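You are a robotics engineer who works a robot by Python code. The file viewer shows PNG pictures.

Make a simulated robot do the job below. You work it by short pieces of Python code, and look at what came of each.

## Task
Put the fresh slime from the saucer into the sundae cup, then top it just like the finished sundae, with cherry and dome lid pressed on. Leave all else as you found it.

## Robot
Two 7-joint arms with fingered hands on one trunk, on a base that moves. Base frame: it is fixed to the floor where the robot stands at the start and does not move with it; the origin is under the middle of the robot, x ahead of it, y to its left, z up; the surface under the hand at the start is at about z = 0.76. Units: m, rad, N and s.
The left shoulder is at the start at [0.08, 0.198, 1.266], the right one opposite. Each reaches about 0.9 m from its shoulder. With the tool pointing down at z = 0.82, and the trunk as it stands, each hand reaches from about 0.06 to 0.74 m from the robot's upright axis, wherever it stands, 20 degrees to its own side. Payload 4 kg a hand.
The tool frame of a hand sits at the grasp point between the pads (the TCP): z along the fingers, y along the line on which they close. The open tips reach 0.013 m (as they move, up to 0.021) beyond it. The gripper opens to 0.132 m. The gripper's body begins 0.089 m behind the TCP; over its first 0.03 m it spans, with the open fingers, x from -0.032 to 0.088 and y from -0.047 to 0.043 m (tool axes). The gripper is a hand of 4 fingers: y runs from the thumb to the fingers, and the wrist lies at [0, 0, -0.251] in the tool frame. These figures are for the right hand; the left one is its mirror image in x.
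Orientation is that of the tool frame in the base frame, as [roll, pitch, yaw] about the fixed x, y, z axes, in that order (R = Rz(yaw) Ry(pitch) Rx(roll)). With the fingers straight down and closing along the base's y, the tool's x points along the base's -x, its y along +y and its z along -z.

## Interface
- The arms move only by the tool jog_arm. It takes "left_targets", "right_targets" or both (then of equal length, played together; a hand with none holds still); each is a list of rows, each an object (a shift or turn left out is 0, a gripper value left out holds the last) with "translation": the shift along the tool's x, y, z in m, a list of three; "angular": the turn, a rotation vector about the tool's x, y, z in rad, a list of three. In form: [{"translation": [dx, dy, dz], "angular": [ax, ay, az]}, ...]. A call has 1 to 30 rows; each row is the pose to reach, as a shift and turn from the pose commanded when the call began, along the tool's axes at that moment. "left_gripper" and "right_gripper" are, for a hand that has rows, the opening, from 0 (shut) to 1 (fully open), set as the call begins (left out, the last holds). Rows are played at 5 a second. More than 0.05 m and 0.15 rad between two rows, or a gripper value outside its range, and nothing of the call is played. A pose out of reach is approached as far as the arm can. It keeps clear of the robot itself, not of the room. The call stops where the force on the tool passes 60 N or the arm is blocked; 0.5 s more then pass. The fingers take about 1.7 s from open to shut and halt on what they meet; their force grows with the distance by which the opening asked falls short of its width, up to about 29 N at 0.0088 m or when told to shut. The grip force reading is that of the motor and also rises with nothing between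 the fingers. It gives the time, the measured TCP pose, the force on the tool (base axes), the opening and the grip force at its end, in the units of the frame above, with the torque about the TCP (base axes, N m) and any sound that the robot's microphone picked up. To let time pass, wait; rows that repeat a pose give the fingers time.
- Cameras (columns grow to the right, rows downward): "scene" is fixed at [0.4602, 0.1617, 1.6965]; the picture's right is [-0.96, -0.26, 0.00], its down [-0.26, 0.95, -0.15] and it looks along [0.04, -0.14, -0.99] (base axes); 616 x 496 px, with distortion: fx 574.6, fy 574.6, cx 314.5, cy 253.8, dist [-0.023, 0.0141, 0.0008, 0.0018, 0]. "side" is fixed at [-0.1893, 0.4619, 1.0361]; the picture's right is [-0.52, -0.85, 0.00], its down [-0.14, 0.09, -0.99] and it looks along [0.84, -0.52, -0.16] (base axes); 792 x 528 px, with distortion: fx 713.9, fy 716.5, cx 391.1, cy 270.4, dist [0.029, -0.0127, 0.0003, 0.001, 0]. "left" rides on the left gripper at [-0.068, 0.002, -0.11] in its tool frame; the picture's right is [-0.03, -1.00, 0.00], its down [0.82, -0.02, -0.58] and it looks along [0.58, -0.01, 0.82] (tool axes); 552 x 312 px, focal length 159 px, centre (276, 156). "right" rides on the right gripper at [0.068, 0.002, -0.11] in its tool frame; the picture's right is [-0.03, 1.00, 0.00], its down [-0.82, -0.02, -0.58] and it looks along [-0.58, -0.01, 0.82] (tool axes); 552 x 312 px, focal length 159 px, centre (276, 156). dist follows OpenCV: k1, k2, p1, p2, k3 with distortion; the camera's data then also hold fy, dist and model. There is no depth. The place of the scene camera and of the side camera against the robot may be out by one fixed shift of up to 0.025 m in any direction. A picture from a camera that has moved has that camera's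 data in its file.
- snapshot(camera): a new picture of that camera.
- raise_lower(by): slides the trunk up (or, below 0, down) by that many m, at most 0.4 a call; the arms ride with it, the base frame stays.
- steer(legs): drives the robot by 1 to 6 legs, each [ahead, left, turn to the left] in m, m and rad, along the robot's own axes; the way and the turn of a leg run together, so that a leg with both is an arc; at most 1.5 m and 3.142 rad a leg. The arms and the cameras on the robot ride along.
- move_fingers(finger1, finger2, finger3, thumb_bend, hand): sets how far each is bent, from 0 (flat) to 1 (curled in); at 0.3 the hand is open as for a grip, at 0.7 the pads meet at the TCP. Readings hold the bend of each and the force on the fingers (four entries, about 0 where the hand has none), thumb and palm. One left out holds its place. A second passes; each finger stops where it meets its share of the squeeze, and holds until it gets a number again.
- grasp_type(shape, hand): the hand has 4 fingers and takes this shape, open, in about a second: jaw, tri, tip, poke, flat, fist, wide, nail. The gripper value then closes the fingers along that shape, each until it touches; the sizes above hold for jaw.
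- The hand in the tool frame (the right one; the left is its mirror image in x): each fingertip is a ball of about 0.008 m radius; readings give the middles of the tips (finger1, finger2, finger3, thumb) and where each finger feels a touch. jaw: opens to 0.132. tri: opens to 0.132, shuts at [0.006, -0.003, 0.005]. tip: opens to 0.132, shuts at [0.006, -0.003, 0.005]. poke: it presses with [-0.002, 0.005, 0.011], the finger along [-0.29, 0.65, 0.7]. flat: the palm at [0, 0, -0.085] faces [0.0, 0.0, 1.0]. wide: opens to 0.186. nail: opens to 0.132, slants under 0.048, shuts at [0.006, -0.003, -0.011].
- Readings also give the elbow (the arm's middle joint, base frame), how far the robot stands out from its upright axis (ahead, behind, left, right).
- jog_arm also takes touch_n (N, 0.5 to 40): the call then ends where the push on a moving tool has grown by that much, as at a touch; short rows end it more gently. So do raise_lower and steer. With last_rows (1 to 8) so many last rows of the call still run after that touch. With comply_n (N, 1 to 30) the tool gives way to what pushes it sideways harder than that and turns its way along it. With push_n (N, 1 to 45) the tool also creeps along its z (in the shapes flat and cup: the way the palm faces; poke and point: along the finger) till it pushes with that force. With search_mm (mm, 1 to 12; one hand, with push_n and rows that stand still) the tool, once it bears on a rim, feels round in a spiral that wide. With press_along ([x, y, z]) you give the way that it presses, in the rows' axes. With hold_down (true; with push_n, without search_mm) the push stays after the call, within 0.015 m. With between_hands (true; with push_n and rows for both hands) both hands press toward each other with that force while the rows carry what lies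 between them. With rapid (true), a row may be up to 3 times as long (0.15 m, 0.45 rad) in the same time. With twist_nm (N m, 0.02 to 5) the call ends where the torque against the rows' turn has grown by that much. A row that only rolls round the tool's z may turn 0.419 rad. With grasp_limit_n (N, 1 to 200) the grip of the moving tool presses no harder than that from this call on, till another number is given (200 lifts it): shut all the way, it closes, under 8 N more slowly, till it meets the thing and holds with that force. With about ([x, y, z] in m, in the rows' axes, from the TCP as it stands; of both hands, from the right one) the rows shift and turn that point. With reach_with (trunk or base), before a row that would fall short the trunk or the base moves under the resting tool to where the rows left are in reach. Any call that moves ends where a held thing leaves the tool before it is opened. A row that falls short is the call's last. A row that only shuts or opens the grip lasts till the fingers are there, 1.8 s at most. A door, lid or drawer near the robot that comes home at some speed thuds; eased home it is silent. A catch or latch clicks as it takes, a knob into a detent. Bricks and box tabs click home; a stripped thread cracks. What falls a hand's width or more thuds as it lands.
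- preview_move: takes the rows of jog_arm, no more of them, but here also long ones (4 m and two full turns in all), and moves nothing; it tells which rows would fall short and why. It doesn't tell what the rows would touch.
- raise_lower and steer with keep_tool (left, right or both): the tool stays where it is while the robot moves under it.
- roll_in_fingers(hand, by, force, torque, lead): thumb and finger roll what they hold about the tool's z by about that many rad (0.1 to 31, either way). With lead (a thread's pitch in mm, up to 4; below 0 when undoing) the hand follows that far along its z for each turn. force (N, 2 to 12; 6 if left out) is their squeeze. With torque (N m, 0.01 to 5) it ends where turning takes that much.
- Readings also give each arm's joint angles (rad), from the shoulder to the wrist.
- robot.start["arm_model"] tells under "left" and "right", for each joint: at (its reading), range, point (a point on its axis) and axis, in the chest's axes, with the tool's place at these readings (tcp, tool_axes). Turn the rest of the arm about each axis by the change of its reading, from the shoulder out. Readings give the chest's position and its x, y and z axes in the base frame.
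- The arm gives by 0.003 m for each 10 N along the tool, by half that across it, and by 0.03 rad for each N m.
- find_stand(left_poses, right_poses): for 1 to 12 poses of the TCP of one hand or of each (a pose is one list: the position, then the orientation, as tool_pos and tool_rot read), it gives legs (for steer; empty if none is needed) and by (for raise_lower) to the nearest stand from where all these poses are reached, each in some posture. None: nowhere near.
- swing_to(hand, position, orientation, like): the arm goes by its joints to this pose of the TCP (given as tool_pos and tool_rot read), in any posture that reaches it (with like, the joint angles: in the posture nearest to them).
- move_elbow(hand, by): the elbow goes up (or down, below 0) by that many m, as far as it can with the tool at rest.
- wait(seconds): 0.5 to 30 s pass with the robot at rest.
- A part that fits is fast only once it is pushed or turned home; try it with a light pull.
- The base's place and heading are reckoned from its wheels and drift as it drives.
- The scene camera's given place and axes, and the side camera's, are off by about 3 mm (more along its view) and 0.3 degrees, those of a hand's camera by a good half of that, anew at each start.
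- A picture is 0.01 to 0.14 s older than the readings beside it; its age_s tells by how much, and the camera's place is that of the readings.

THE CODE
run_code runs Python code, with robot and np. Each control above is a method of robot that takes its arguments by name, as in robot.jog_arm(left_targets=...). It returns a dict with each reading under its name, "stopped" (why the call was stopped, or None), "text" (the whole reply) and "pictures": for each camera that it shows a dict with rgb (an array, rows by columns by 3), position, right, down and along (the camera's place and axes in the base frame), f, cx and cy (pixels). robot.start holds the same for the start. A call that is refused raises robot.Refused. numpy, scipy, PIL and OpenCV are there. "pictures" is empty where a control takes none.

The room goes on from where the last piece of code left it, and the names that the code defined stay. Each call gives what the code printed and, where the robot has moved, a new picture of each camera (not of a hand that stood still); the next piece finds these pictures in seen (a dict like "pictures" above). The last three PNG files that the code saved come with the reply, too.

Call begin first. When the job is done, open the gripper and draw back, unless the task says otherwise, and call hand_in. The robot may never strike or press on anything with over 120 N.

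Request:
begin()

```text
The code runs in /workdir/runs/start0.
clock: 0.0
left_tool_pos: [0.3761, 0.0965, 0.8929]
left_tool_rot: [-3.141, -0.001, -3.141]
left_wrist_force: [0.4, 0.1, 0.0]
left_ft_torque: [-0.02, 0.01, -0.02]
left_gripper_width: 0.1322
left_grip_force: 0.1
left_shape: jaw
left_bend: [0.3, 0.3, 0.3, 0.3]
left_finger forces: [0.1, 0.0, 0.1, 0.0, 0.0, 0.0]
left_fingertips: [[-0.0178, 0.0744, 0.0047], [0.0172, 0.0741, 0.0049], [0.0182, -0.0736, 0.0049], [-0.0176, -0.0737, 0.0045]]
left_joint angles: [-0.328, -0.761, 1.482, 1.309, 1.948, 2.751, -2.435]
left_elbow: [0.0995, 0.1885, 1.04]
right_tool_pos: [0.4552, -0.2706, 0.8929]
right_tool_rot: [3.141, 0.0, -3.14]
right_wrist_force: [0.4, 0.1, 0.2]
right_ft_torque: [0.03, 0.03, 0.02]
right_gripper_width: 0.1316
right_grip_force: 0.1
right_shape: jaw
right_bend: [0.3, 0.3, 0.3, 0.3]
right_finger forces: [0.0, 0.0, 0.0, 0.0, 0.1, 0.1]
right_fingertips: [[0.0184, 0.0746, 0.0048], [-0.0187, 0.074, 0.0052], [-0.0179, -0.0746, 0.0053], [0.0179, -0.0743, 0.0052]]
right_joint angles: [0.192, -0.361, 1.264, 1.159, 1.847, 2.861, 0.084]
right_elbow: [0.1742, -0.214, 1.0328]
trunk travel left (down, up): [-0.675, 0.165]
robot x, y, heading: [0.0004, -0.0034, 0.002]
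stands out: [0.505, 0.275, 0.305, 0.353]
chest position: [0.0011, -0.0005, 1.2644]
chest axes: [[1.0, 0.0, -0.0014], [0.0, 1.0, 0.0003], [0.0014, -0.0003, 1.0]]
at 0 s; pictures: scene, right, left, side
```

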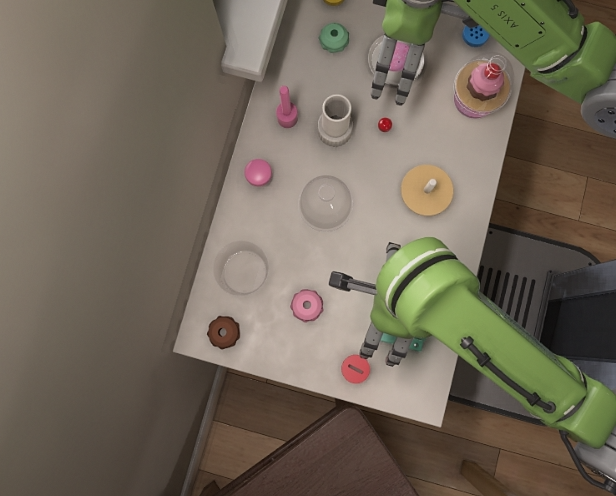

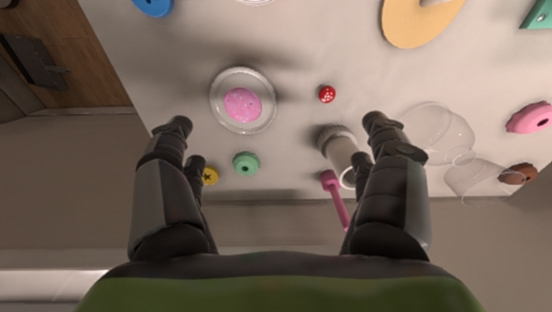

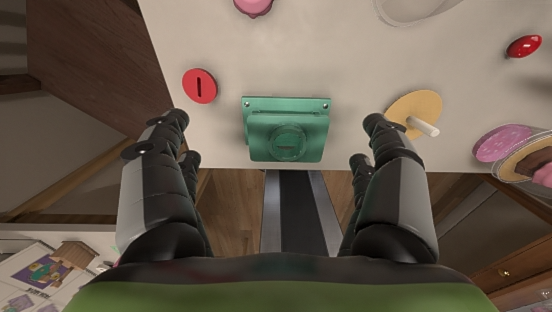

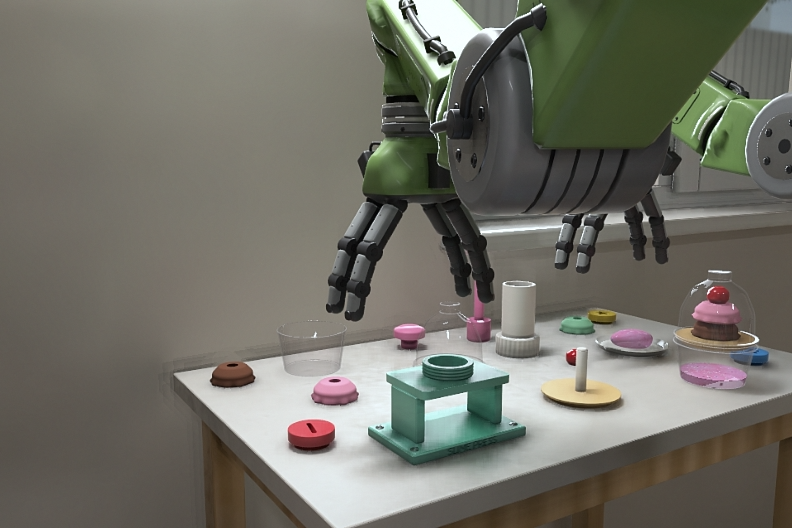

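```python
from PIL import Image
import cv2, os
print(os.getcwd())
print(robot.start.keys())
P=robot.start['pictures']
for k,v in P.items():
    print(k,{a:b for a,b in v.items() if a!='rgb'})
def crop(img,x0,y0,x1,y1,s,name):
    im=Image.fromarray(img[y0:y1,x0:x1]).resize(((x1-x0)*s,(y1-y0)*s),Image.BICUBIC)
    im.save(name)
crop(P['side']['rgb'],540,250,792,420,5,'a.png')
crop(P['side']['rgb'],190,260,560,480,4,'b.png')
crop(P['scene']['rgb'],170,0,540,260,4,'c.png')
print(robot.start['arm_model'])
```

```text
/workdir/runs/start0
dict_keys(['stopped', 'text', 'clock', 'left_tool_pos', 'left_tool_rot', 'left_wrist_force', 'left_ft_torque', 'left_gripper_width', 'left_grip_force', 'left_shape', 'left_bend', 'left_finger forces', 'left_fingertips', 'left_joint angles', 'left_elbow', 'right_tool_pos', 'right_tool_rot', 'right_wrist_force', 'right_ft_torque', 'right_gripper_width', 'right_grip_force', 'right_shape', 'right_bend', 'right_finger forces', 'right_fingertips', 'right_joint angles', 'right_elbow', 'trunk travel left (down, up)', 'robot x, y, heading', 'stands out', 'chest position', 'chest axes', 'pictures', 'arm_model'])
scene {'position': array([0.4602, 0.1617, 1.6965]), 'right': array([-0.9645, -0.2641,  0.    ]), 'down': array([-0.2612,  0.9536, -0.1497]), 'along': array([ 0.0395, -0.1443, -0.9887]), 'f': 574.6, 'cx': 314.5, 'cy': 253.8, 'fy': 574.6, 'dist': array([-0.023 ,  0.0141,  0.0008,  0.0018,  0.    ]), 'model': 'radial', 'age_s': 0.093}
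right {'position': array([ 0.3867, -0.2695,  1.0009]), 'right': array([0.0248, 0.9997, 0.001 ]), 'down': array([ 0.8161, -0.0208,  0.5777]), 'along': array([ 0.5775, -0.0135, -0.8162]), 'f': 158.9, 'cx': 276.0, 'cy': 156.0, 'age_s': 0.078}
left {'position': array([0.4461, 0.0985, 1.0017]), 'right': array([ 2.560e-02, -9.997e-01,  7.000e-04]), 'down': array([-0.816 , -0.0205,  0.5777]), 'along': array([-0.5774, -0.0154, -0.8163]), 'f': 158.9, 'cx': 276.0, 'cy': 156.0, 'age_s': 0.092}
side {'position': array([-0.1893,  0.4619,  1.0361]), 'right': array([-0.5232, -0.8522,  0.    ]), 'down': array([-0.1385,  0.085 , -0.9867]), 'along': array([ 0.8409, -0.5162, -0.1625]), 'f': 713.9, 'cx': 391.1, 'cy': 270.4, 'fy': 716.5, 'dist': array([ 0.029 , -0.0127,  0.0003,  0.001 ,  0.    ]), 'model': 'radial', 'age_s': 0.093}
{'left': {'at': [-0.32865, -0.76131, 1.48196, 1.30952, 1.94831, 2.75029, -2.43543], 'range': [[-1.8675, 1.8675], [-1.15192, 2.16421], [-0.45379, 1.65806], [0.03491, 2.56563], [-2.86234, 2.86234], [-2.86234, 2.86234], [-3.00197, 3.00197]], 'point': [[0.0781, 0.198, 0.1002], [0.0782, 0.198, 0.0002], [-0.0313, 0.2353, -0.1216], [0.0994, 0.1908, -0.2238], [0.1973, 0.1574, -0.2126], [0.3732, 0.0974, -0.1203], [0.3733, 0.0973, -0.1903]], 'axis': [[-0.0014, 0.0003, 1.0], [-0.3228, -0.9465, -0.0001], [-0.3228, -0.9465, -0.0001], [-0.3228, -0.9465, -0.0001], [-0.8477, 0.2892, -0.4448], [-0.6599, 0.5622, 0.4985], [-0.0019, 0.0007, 1.0]], 'slides': [False, False, False, False, False, False, False], 'tcp': [0.3737, 0.0972, -0.3717], 'tool_axes': [[-1.0, -0.0002, -0.0019], [-0.0002, 1.0, -0.0007], [0.0019, -0.0007, -1.0]]}, 'right': {'at': [0.19234, -0.36198, 1.26414, 1.15855, 1.84691, 2.86042, 0.08378], 'range': [[-1.8675, 1.8675], [-1.15192, 2.16421], [-0.45379, 1.65806], [0.03491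, 2.56563], [-2.86234, 2.86234], [-2.86234, 2.86234], [-3.00197, 3.00197]], 'point': [[0.0781, -0.1971, 0.1004], [0.0782, -0.1971, 0.0003], [0.0201, -0.1858, -0.1568], [0.1714, -0.2153, -0.2324], [0.2726, -0.235, -0.2181], [0.4522, -0.2699, -0.1202], [0.4523, -0.2699, -0.1902]], 'axis': [[0.0014, -0.0003, -1.0], [-0.1911, -0.9816, 0.0001], [-0.1911, -0.9816, 0.0001], [-0.1911, -0.9816, 0.0001], [0.8654, -0.1684, 0.472], [0.8639, 0.0722, -0.4985], [0.002, -0.0002, -1.0]], 'slides': [False, False, False, False, False, False, False], 'tcp': [0.4527, -0.27, -0.3715], 'tool_axes': [[-1.0, 0.0001, -0.002], [0.0001, 1.0, -0.0002], [0.002, -0.0002, -1.0]]}}
at 0 s; pictures: a.png, b.png, c.png
```

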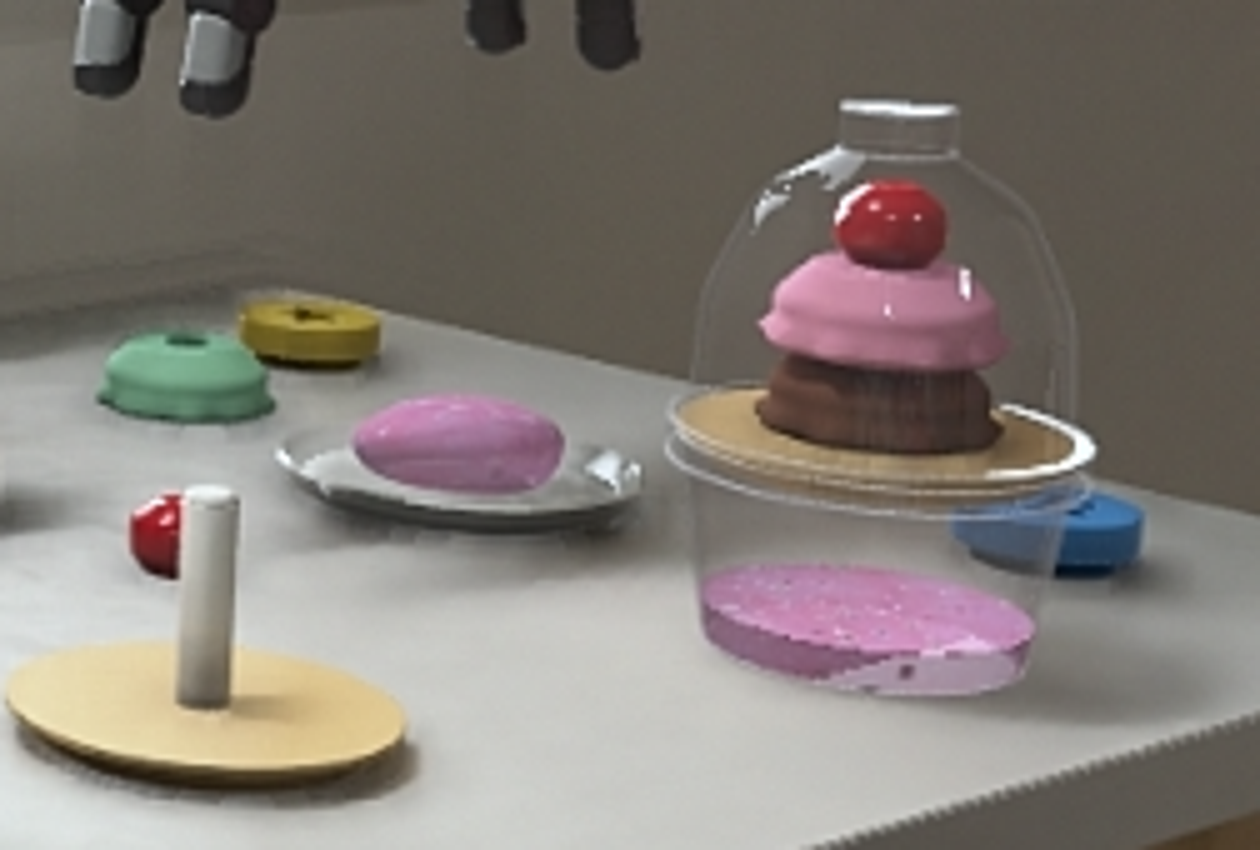

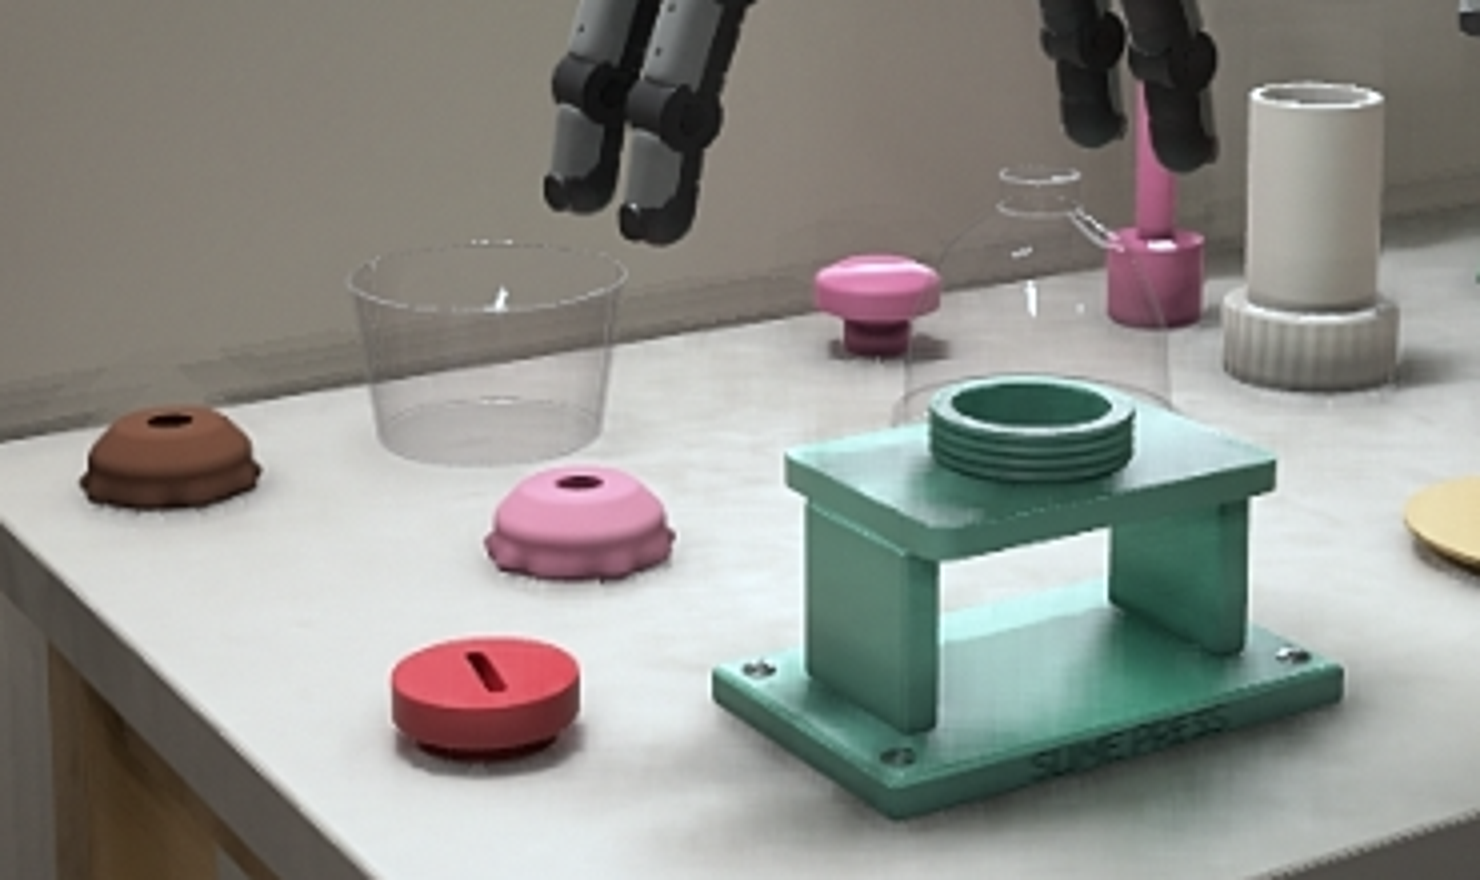

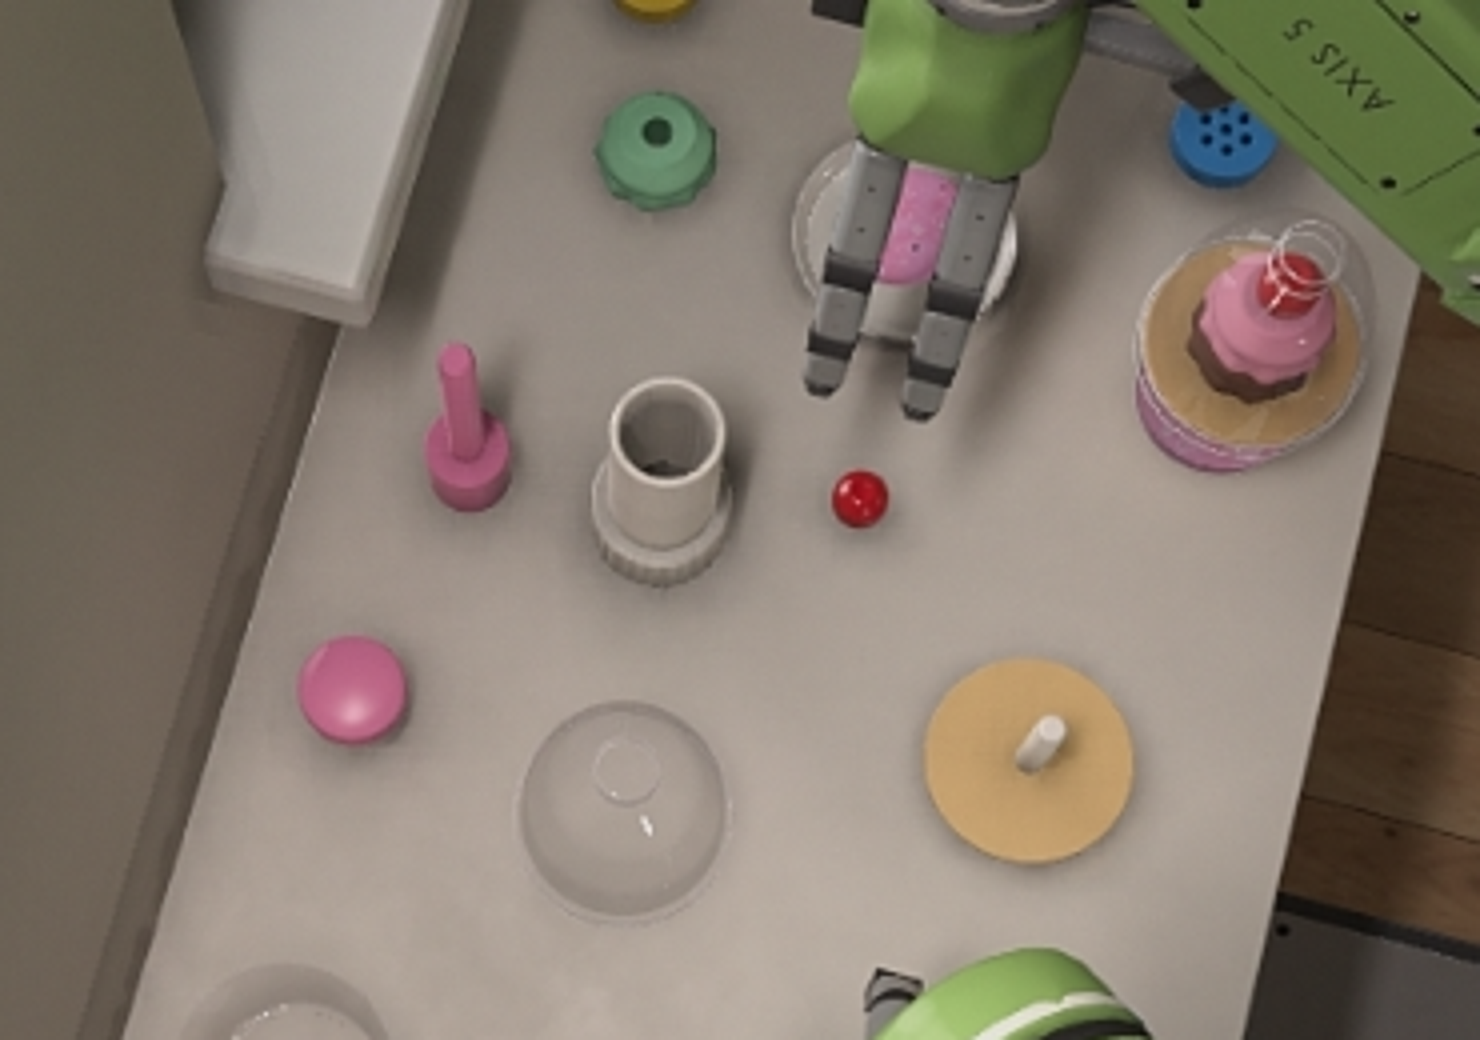

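```python
from scipy.spatial.transform import Rotation as Rot
from scipy.optimize import least_squares
np.set_printoptions(precision=4,suppress=True,linewidth=160)
def Kof(p):
    return np.array([[p['f'],0,p['cx']],[0,p.get('fy',p['f']),p['cy']],[0,0,1.]])
def Rof(p):
    return np.array([p['right'],p['down'],p['along']])
def ray(p,u,v):
    d=np.array(p.get('dist',np.zeros(5)),float)
    x=cv2.undistortPoints(np.array([[[u,v]]],float),Kof(p),d)[0,0]
    r=Rof(p).T@np.array([x[0],x[1],1.]); return r/np.linalg.norm(r)
def onz(p,u,v,z,sh=np.zeros(3)):
    r=ray(p,u,v); o=p['position']+sh
    return o+r*(z-o[2])/r[2]
def proj(p,X,sh=np.zeros(3)):
    X=np.atleast_2d(X)
    c=(X-p['position']-sh)@Rof(p).T
    x=c[:,0]/c[:,2];y=c[:,1]/c[:,2]
    k1,k2,p1,p2,k3=p.get('dist',np.zeros(5))
    r2=x*x+y*y; f=1+k1*r2+k2*r2*r2+k3*r2**3
    xd=x*f+2*p1*x*y+p2*(r2+2*x*x); yd=y*f+p1*(r2+2*y*y)+2*p2*x*y
    return np.stack([p['f']*xd+p['cx'],p.get('fy',p['f'])*yd+p['cy']],1)
def tri(obs):
    A=np.zeros((3,3));b=np.zeros(3)
    for p,u,v in obs:
        r=ray(p,u,v);M=np.eye(3)-np.outer(r,r);A+=M;b+=M@p['position']
    X=np.linalg.solve(A,b)
    return X,[np.round(proj(p,X)[0]-[u,v],1) for p,u,v in obs]
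S0=P['scene'];D0=P['side'];R0=P['right'];L0=P['left']
print('cherry',tri([(S0,384.6,124.3),(D0,573.5,356.5)]),tri([(R0,327,94),(L0,524,46)]))
print('post top',tri([(S0,432,182),(D0,581.5,348.5)]))
for n,(u,v) in dict(cup=(242,270),dome=(326,203),wafer=(427,190),brown=(223,332),pink=(307,305),green=(334,37),saucer=(397,59),sundae=(476,97),red=(356,369)).items():
    print(n,onz(S0,u,v,0.76))
print('slime',onz(R0,243,104,0.775), 'saucer',onz(R0,243,100,0.77))
crop(R0['rgb'],0,0,552,312,3,'a.png')
crop(L0['rgb'],0,0,552,312,3,'b.png')
crop(S0['rgb'],170,220,470,430,4,'c.png')
```

```text
cherry (array([ 0.4453, -0.2101,  0.7786]), [array([-2.8,  2.2]), array([ 4.4, -1.1])]) (array([ 0.4488, -0.1995,  0.769 ]), [array([-0.4,  2. ]), array([-2.8,  2.5])])
post top (array([ 0.3505, -0.1205,  0.8244]), [array([-2.2,  1.6]), array([ 3.8, -1. ])])
cup [0.6054 0.0824 0.76  ]
dome [ 0.5018 -0.0629  0.76  ]
wafer [ 0.3443 -0.1293  0.76  ]
brown [0.6066 0.1875 0.76  ]
pink [0.4871 0.1095 0.76  ]
green [ 0.5665 -0.3552  0.76  ]
saucer [ 0.4499 -0.3442  0.76  ]
sundae [ 0.3016 -0.3123  0.76  ]
red [0.3844 0.1873 0.76  ]
slime [ 0.4553 -0.3176  0.775 ] saucer [ 0.4512 -0.3179  0.77  ]
at 0 s; pictures: a.png, b.png, c.png
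```

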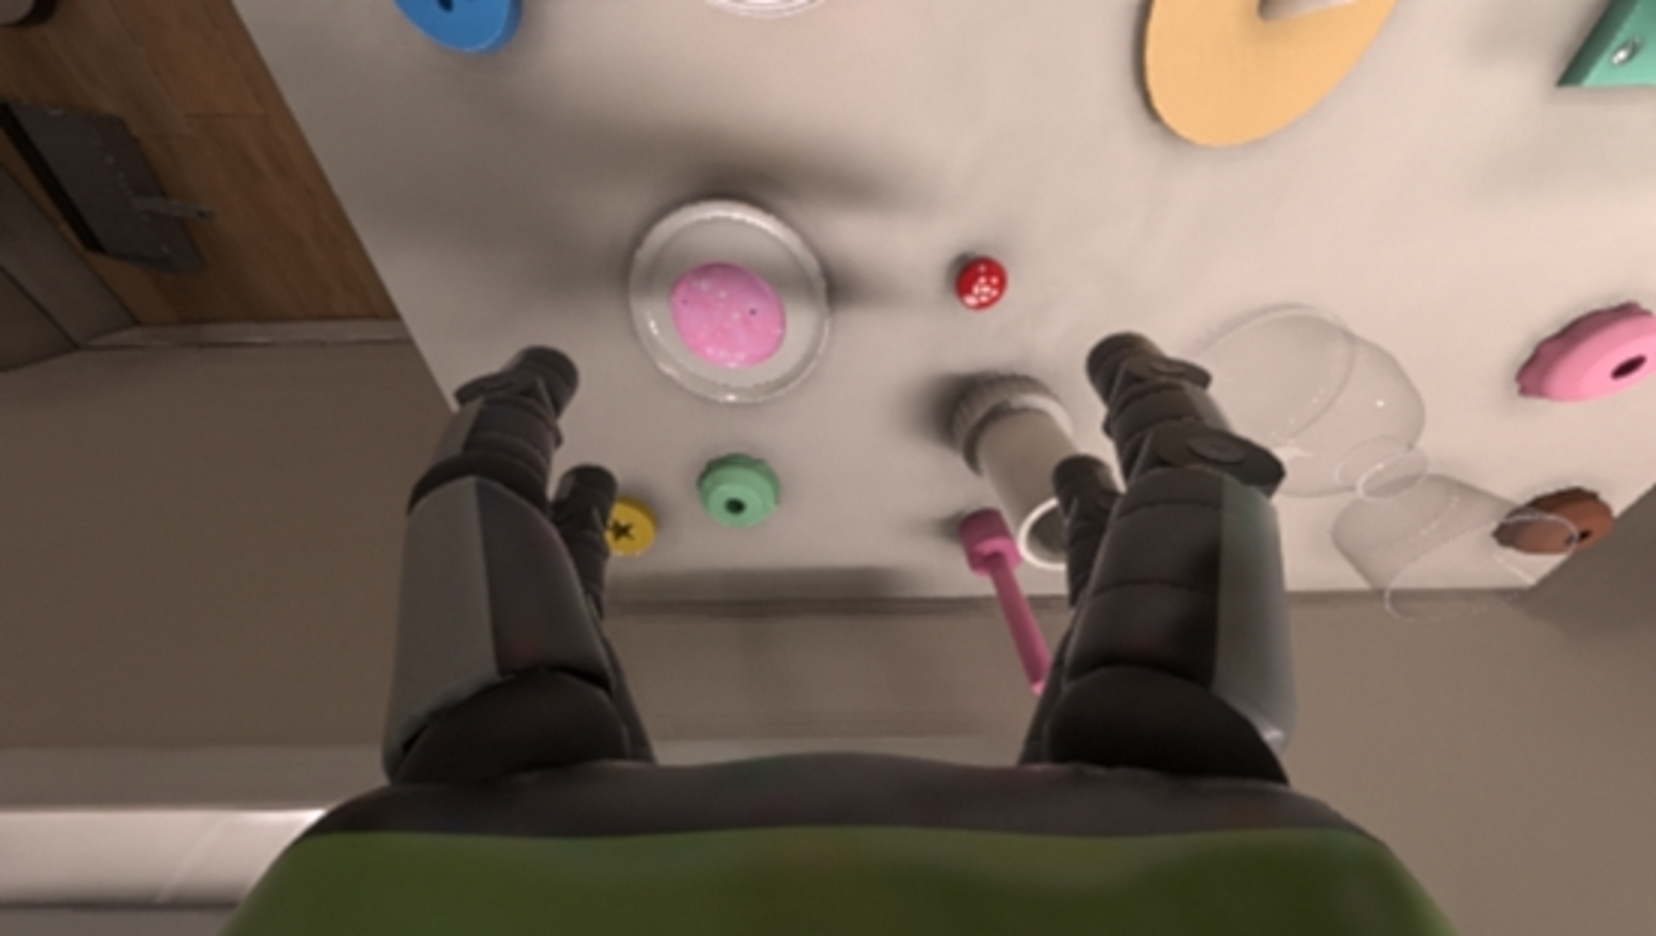

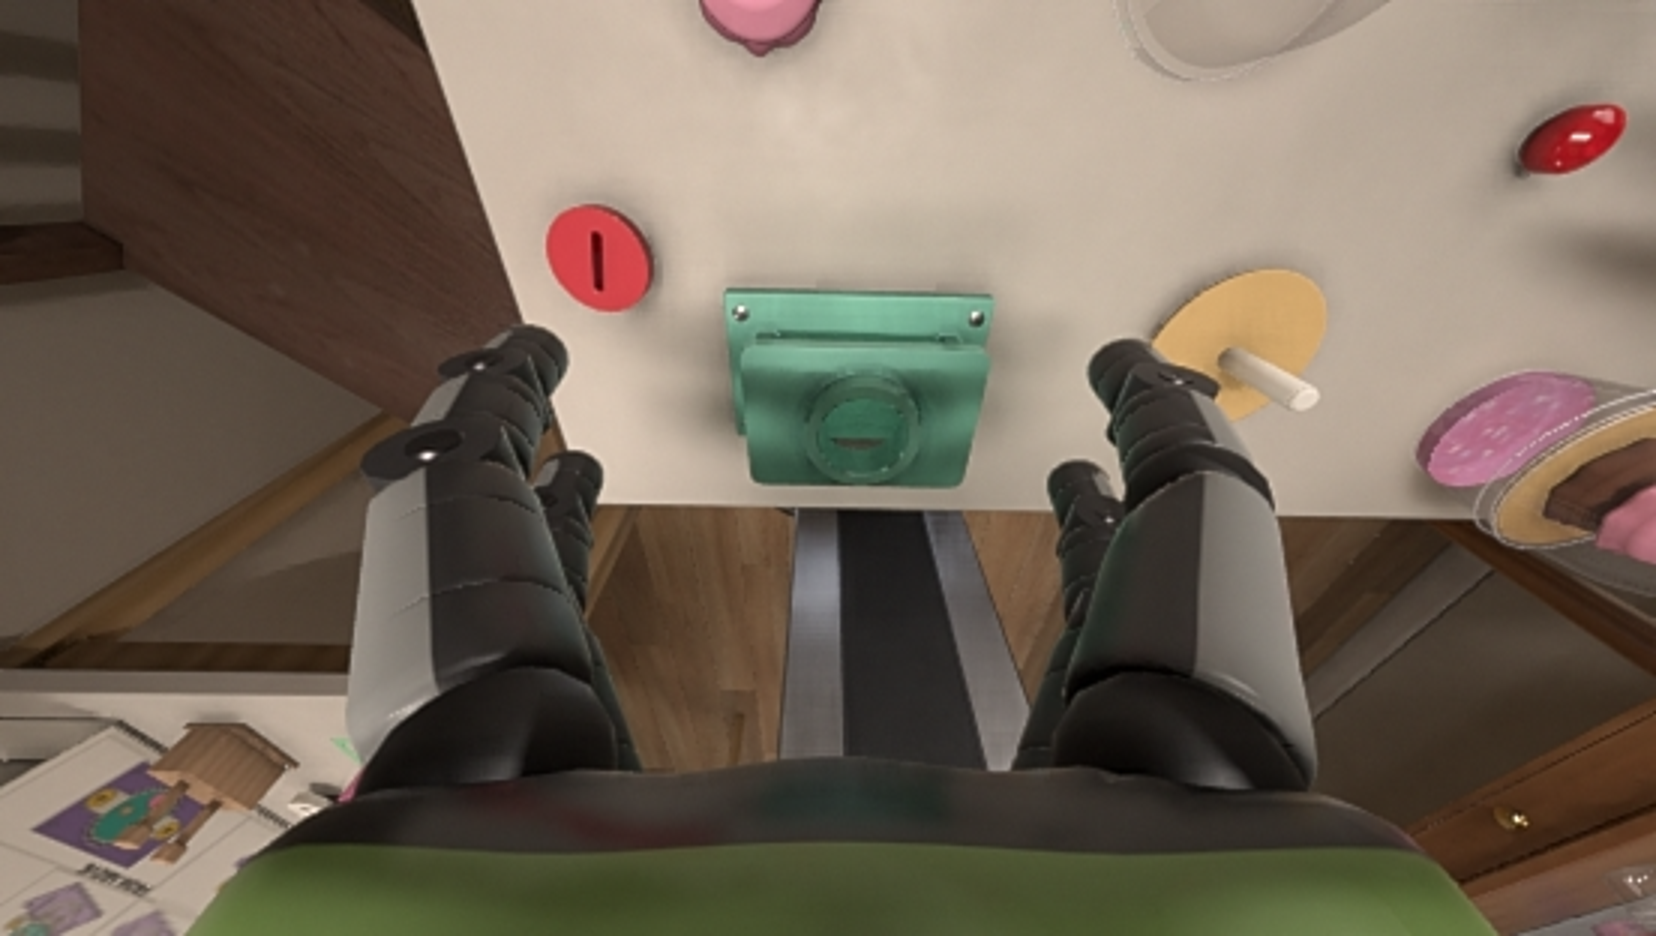

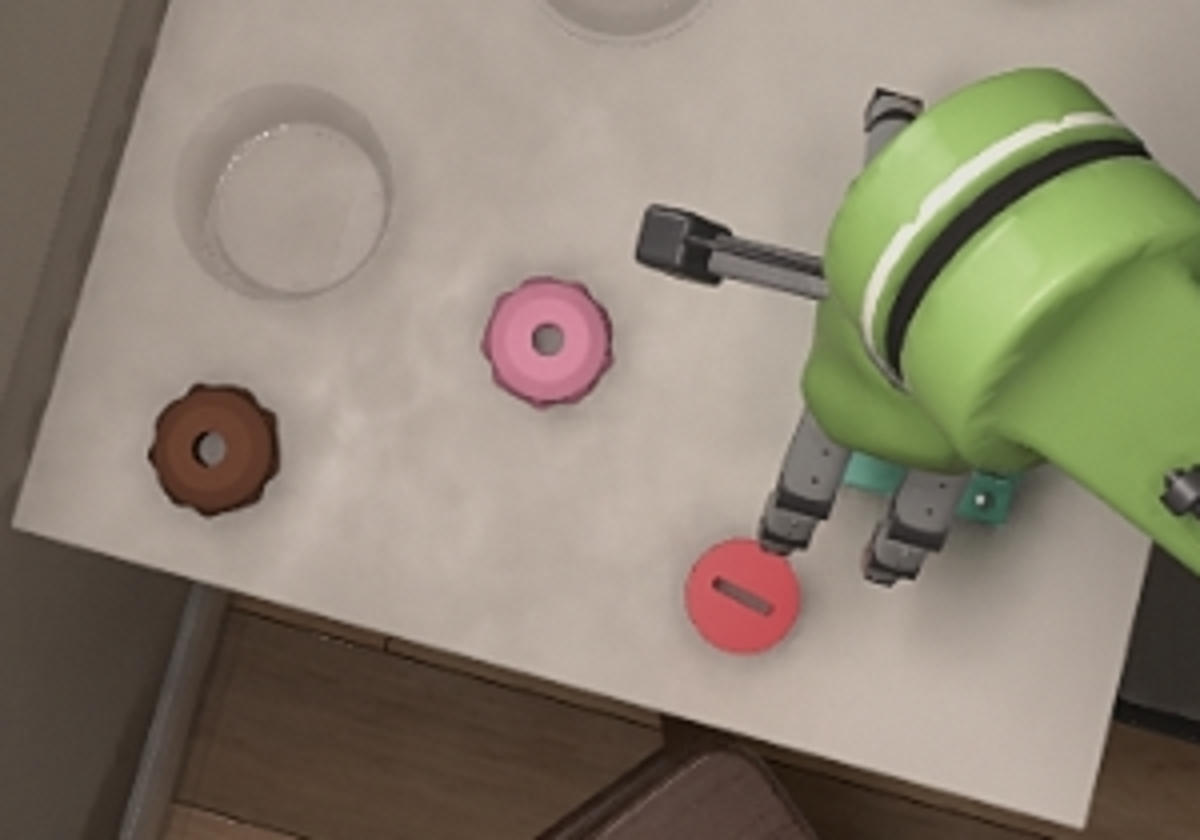

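```python
import time, pickle
ST={'r':robot.start}
LOG=[]   # (tag, cam, pic)
def keep(r,tag=''):
    ST['r']=r
    for k,v in r.get('pictures',{}).items():
        LOG.append((tag,k,v))
    return r
def pose(h):
    r=ST['r']; return np.array(r[h+'_tool_pos']),Rot.from_euler('xyz',r[h+'_tool_rot'])
def down(yaw_deg=0,tilt=None):
    R=Rot.from_euler('z',yaw_deg,degrees=True)*Rot.from_matrix(np.diag([-1.,1,-1]))
    return R
def rows_to(h,pos,R=None,step=0.04,astep=0.12,hold=0,n=None):
    p0,R0_=pose(h)
    if R is None: R=R0_
    d=R0_.inv().apply(np.array(pos,float)-p0); a=(R0_.inv()*R).as_rotvec()
    if n is None: n=int(max(1,np.ceil(np.linalg.norm(d)/step),np.ceil(np.linalg.norm(a)/astep)))
    rows=[{'translation':(d*(i+1)/n).tolist(),'angular':(a*(i+1)/n).tolist()} for i in range(n)]
    return rows+[rows[-1]]*hold
def brief(h,r=None):
    r=r or ST['r']
    print(h,'t=%.1f'%r['clock'],'pos',np.array(r[h+'_tool_pos']),'rot',r[h+'_tool_rot'],'F',r[h+'_wrist_force'],'T',r[h+'_ft_torque'],'w',r[h+'_gripper_width'],'g',r[h+'_grip_force'],'stop',r['stopped'])
def goto(h,pos,R=None,step=0.04,astep=0.12,hold=0,grip=None,tag='',quiet=False,**kw):
    rows=rows_to(h,pos,R,step,astep,hold)
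    a={h+'_targets':rows}
    if grip is not None: a[h+'_gripper']=grip
    r=keep(robot.jog_arm(**a,**kw),tag)
    if not quiet: brief(h)
    return r
def prev(h,pos,R=None):
    r=robot.preview_move(**{h+'_targets':rows_to(h,pos,R,0.05,0.15)})
    print(r['text'])
r=goto('left',[0.376,0.0965,0.96],down(0),tag='L1')
print(r['text'])
r=goto('right',[0.455,-0.27,0.96],down(0),tag='R1')
prev('right',[0.605,0.085,0.95],down(0))
prev('right',[0.605,0.085,0.80],down(0))
```

```text
left t=0.7 pos [0.375  0.0961 0.927 ] rot [-3.141, -0.001, -3.141] F [-0.7, -0.5, -0.1] T [0.0, 0.02, -0.01] w 0.1322 g 0.0 stop None
clock: 0.7
left_tool_pos: [0.375, 0.0961, 0.927]
left_tool_rot: [-3.141, -0.001, -3.141]
left_wrist_force: [-0.7, -0.5, -0.1]
left_ft_torque: [0.0, 0.02, -0.01]
left_gripper_width: 0.1322
left_grip_force: 0.0
left_shape: jaw
left_bend: [0.3, 0.3, 0.3, 0.3]
left_finger forces: [0.0, 0.0, 0.0, 0.0, 0.0, 0.1]
left_fingertips: [[-0.0178, 0.0744, 0.0047], [0.0172, 0.0741, 0.0049], [0.0182, -0.0736, 0.0049], [-0.0176, -0.0737, 0.0045]]
left_joint angles: [-0.33, -0.84, 1.681, 1.213, 1.868, 2.838, -2.517]
left_elbow: [0.1042, 0.1913, 1.066]
left hand out of reach, approached as far as the arm can: row 2 (row 2: joint 3, 6 at its end (1 is at the shoulder); short by 0.033 m and 0.0 rad)
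right_tool_pos: [0.4541, -0.2706, 0.8926]
right_tool_rot: [3.139, -0.002, -3.14]
right_wrist_force: [0.5, 0.4, 0.9]
right_ft_torque: [0.01, 0.01, 0.01]
right_gripper_width: 0.1316
right_grip_force: 0.1
right_shape: jaw
right_bend: [0.3, 0.3, 0.3, 0.3]
right_finger forces: [0.0, 0.1, 0.1, 0.0, 0.0, 0.0]
right_fingertips: [[0.0184, 0.0746, 0.0048], [-0.0187, 0.074, 0.0052], [-0.0179, -0.0746, 0.0053], [0.0179, -0.0743, 0.0052]]
right_joint angles: [0.192, -0.365, 1.269, 1.155, 1.845, 2.862, 0.082]
right_elbow: [0.1742, -0.214, 1.0328]
left joints allow a turn about the tool's z of: [0.349, -5.411]
trunk travel left (down, up): [-0.675, 0.165]
robot x, y, heading: [0.0004, -0.0034, 0.002]
stands out: [0.504, 0.275, 0.308, 0.353]
chest position: [0.0006, -0.0007, 1.2644]
chest axes: [[1.0, 0.0, -0.001], [0.0, 1.0, 0.0004], [0.001, -0.0004, 1.0]]
right t=2.4 pos [ 0.4559 -0.27    0.9493] rot [-3.139, 0.006, 3.141] F [1.6, 0.1, 0.2] T [0.0, 0.03, -0.03] w 0.1316 g 0.0 stop None
every row is in reach
right fingertips at the last pose, as now bent (base frame): [[0.587, 0.159, 0.945], [0.623, 0.159, 0.945], [0.623, 0.011, 0.945], [0.587, 0.011, 0.945]]
every row is in reach
right fingertips at the last pose, as now bent (base frame): [[0.587, 0.159, 0.795], [0.623, 0.159, 0.795], [0.623, 0.011, 0.795], [0.587, 0.011, 0.795]]
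at 2 s; pictures: scene, right, left, side
```

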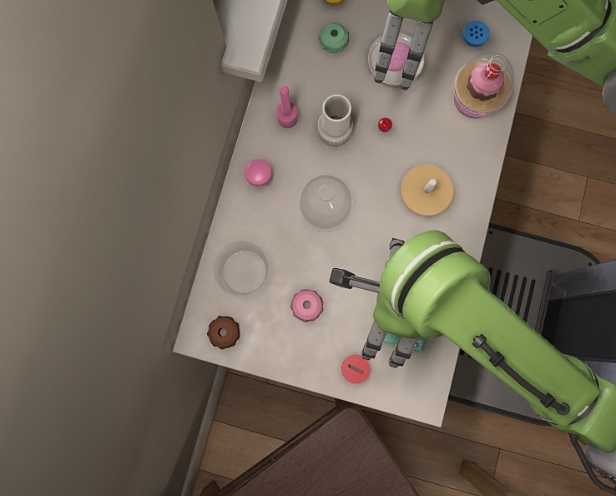

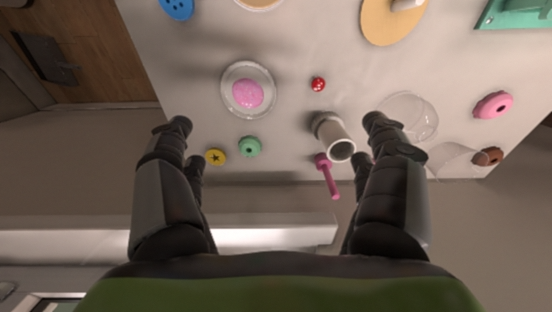

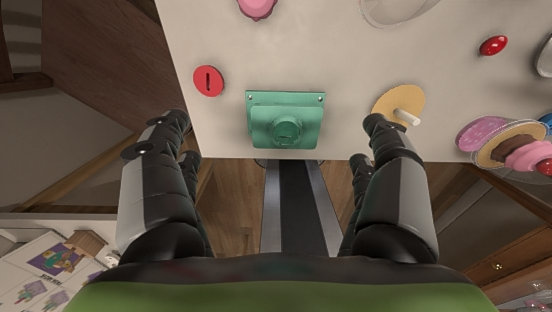

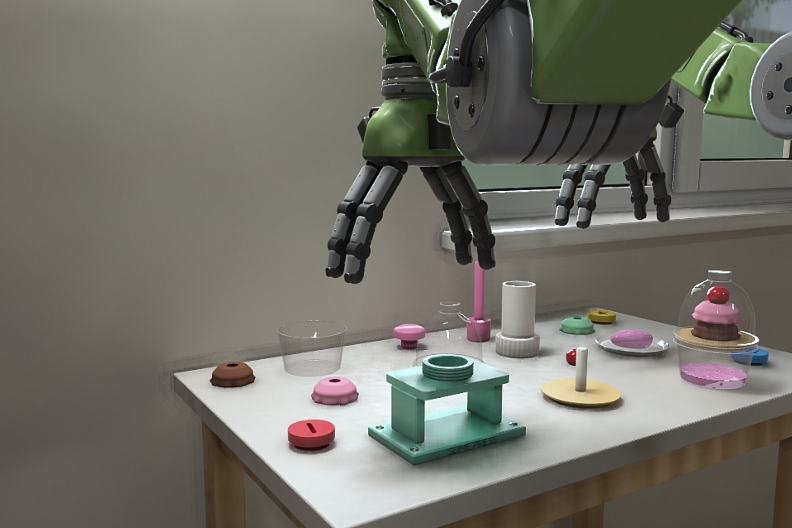

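```python
def extra(r):
    for l in r['text'].split('\n'):
        k=l.split(':')[0]
        if k not in r or 'joints allow' in l: print('  >',l)
def goto(h,pos,R=None,step=0.04,astep=0.12,hold=0,grip=None,tag='',quiet=False,n=None,**kw):
    rows=rows_to(h,pos,R,step,astep,hold,n)
    a={h+'_targets':rows}
    if grip is not None: a[h+'_gripper']=grip
    r=keep(robot.jog_arm(**a,**kw),tag)
    if not quiet: brief(h); extra(r)
    return r
r=keep(robot.raise_lower(by=0.07)); brief('left');brief('right')
r=goto('left',[0.43,0.13,0.97],down(90),tag='L2')
r=goto('left',[0.47,0.13,0.95],down(179),tag='L3')
print(r['left_joint angles'],r['chest position'])
```

```text
left t=3.8 pos [0.3756 0.0966 0.9964] rot [-3.141, 0.0, -3.141] F [-0.1, -0.3, -0.8] T [0.01, -0.03, 0.03] w 0.1322 g 0.1 stop None
right t=3.8 pos [ 0.4559 -0.2698  1.0191] rot [-3.141, 0.004, 3.141] F [0.4, -0.6, 0.4] T [0.03, 0.0, 0.0] w 0.1316 g 0.0 stop None
left t=7.5 pos [0.4293 0.1295 0.9708] rot [-3.134, 0.005, -1.57] F [-0.4, -0.3, 0.1] T [0.01, 0.0, 0.0] w 0.1322 g 0.0 stop None
  > left joints allow a turn about the tool's z of: [2.094, -4.014]
left t=10.5 pos [0.4695 0.131  0.9496] rot [3.138, 0.009, -0.02] F [-0.9, -0.8, 0.3] T [0.0, 0.0, 0.0] w 0.1322 g 0.0 stop None
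  > left joints allow a turn about the tool's z of: [3.84, -2.443]
[-0.166, -0.295, 1.143, 1.138, 2.047, 2.644, 0.618] [0.0029, -0.0001, 1.3579]
at 11 s; pictures: scene, right, left, side
```

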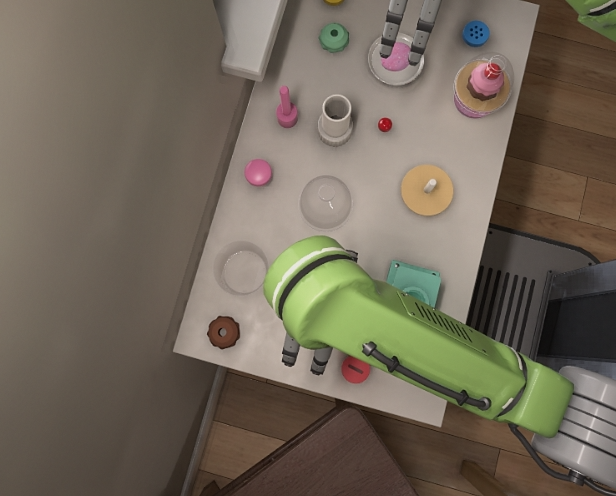

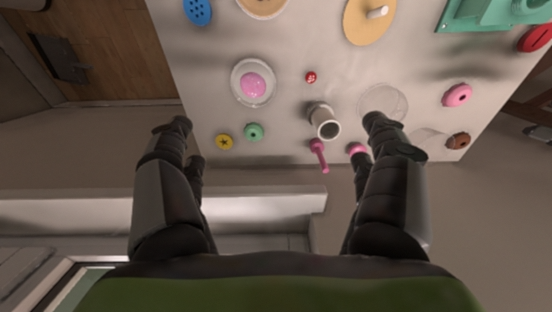

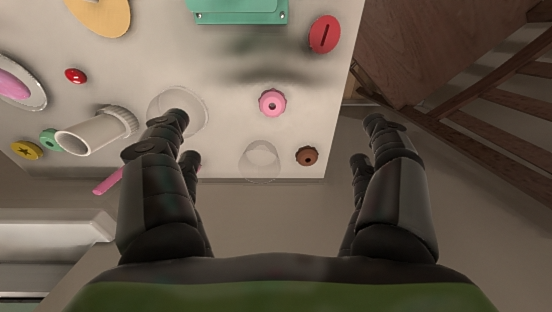

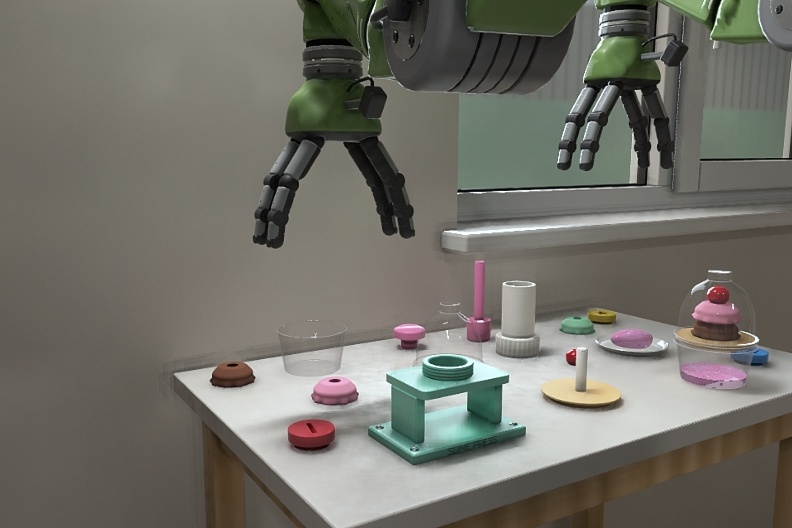

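```python
r=goto('left',[0.50,0.14,0.86],down(180),tag='L4',hold=2)
r=goto('left',[0.57,0.14,0.86],down(180),tag='L5',hold=2)
def last(cam,tag=None):
    for t,k,v in LOG[::-1]:
        if k==cam and (tag is None or t==tag): return v
crop(last('left','L4')['rgb'],100,0,452,220,4,'a.png')
crop(last('left','L5')['rgb'],100,0,452,220,4,'b.png')
print([(t,k) for t,k,v in LOG])
```

```text
left t=11.7 pos [0.5006 0.1395 0.8614] rot [-3.141, -0.002, -0.002] F [0.4, 0.7, -0.2] T [-0.01, 0.02, -0.02] w 0.1322 g 0.1 stop None
  > left joints allow a turn about the tool's z of: [4.014, -2.094]
left t=13.0 pos [0.5697 0.1405 0.8587] rot [3.136, -0.005, 0.007] F [-0.5, 0.5, 1.5] T [0.02, 0.04, -0.01] w 0.1322 g 0.1 stop None
  > left joints allow a turn about the tool's z of: [4.014, -2.094]
Traceback (most recent call last):
  File "code5", line 7, in <module>
    crop(last('left','L4')['rgb'],100,0,452,220,4,'a.png')
         ~~~~~~~~~~~~~~~~~^^^^^^^
TypeError: 'NoneType' object is not subscriptable
at 13 s; pictures: scene, left, side
```

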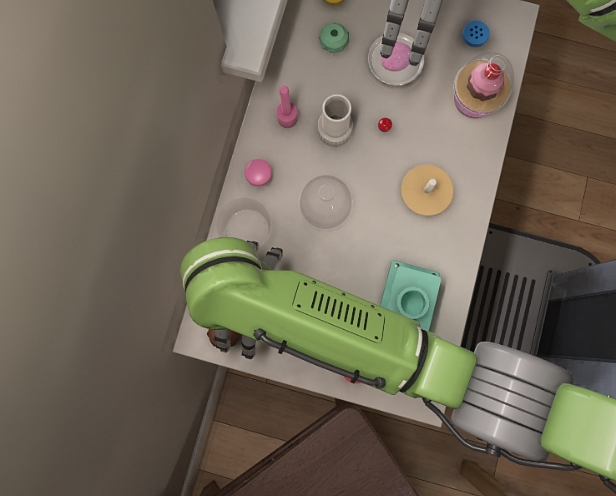

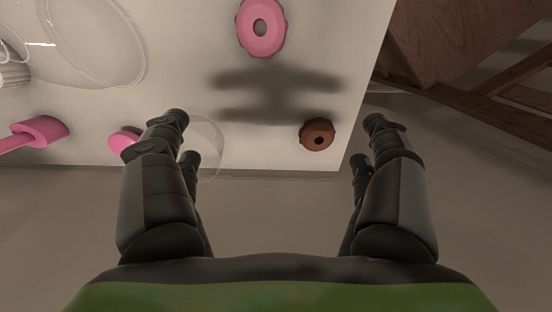

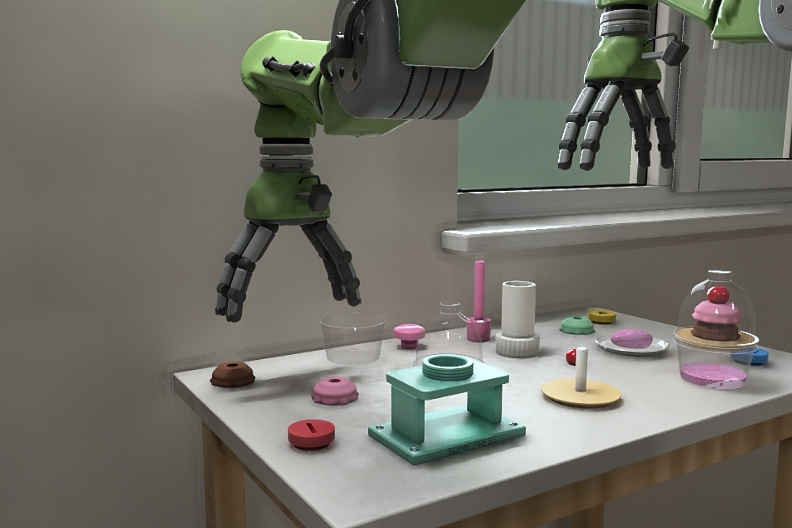

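```python
print([(t,k) for t,k,v in LOG])
def snap(cam,tag=''):
    r=robot.snapshot(camera=cam)
    v=r['pictures'][cam]; LOG.append((tag,cam,v)); 
    if 'left_tool_pos' in r: ST['r']=r
    return v
r=robot.snapshot(camera='left'); print(r.keys()); print(r['text'])
a=snap('left','L5'); b=snap('side','L5'); c=snap('scene','L5')
crop(a['rgb'],100,0,452,220,4,'a.png')
crop(b['rgb'],190,260,560,480,4,'b.png')
crop(c['rgb'],170,140,470,380,4,'c.png')
print(onz(c,245,222,0.785), proj(b,[0.62,0.005,0.76]), proj(b,[0.605,0.082,0.76]))
```

```text
[]
dict_keys(['stopped', 'text', 'taken', 'pictures'])
taken
[0.619  0.0082 0.785 ] [[365.8075 361.0149]] [[318.9408 373.0653]]
at 13 s; pictures: a.png, b.png, c.png
```

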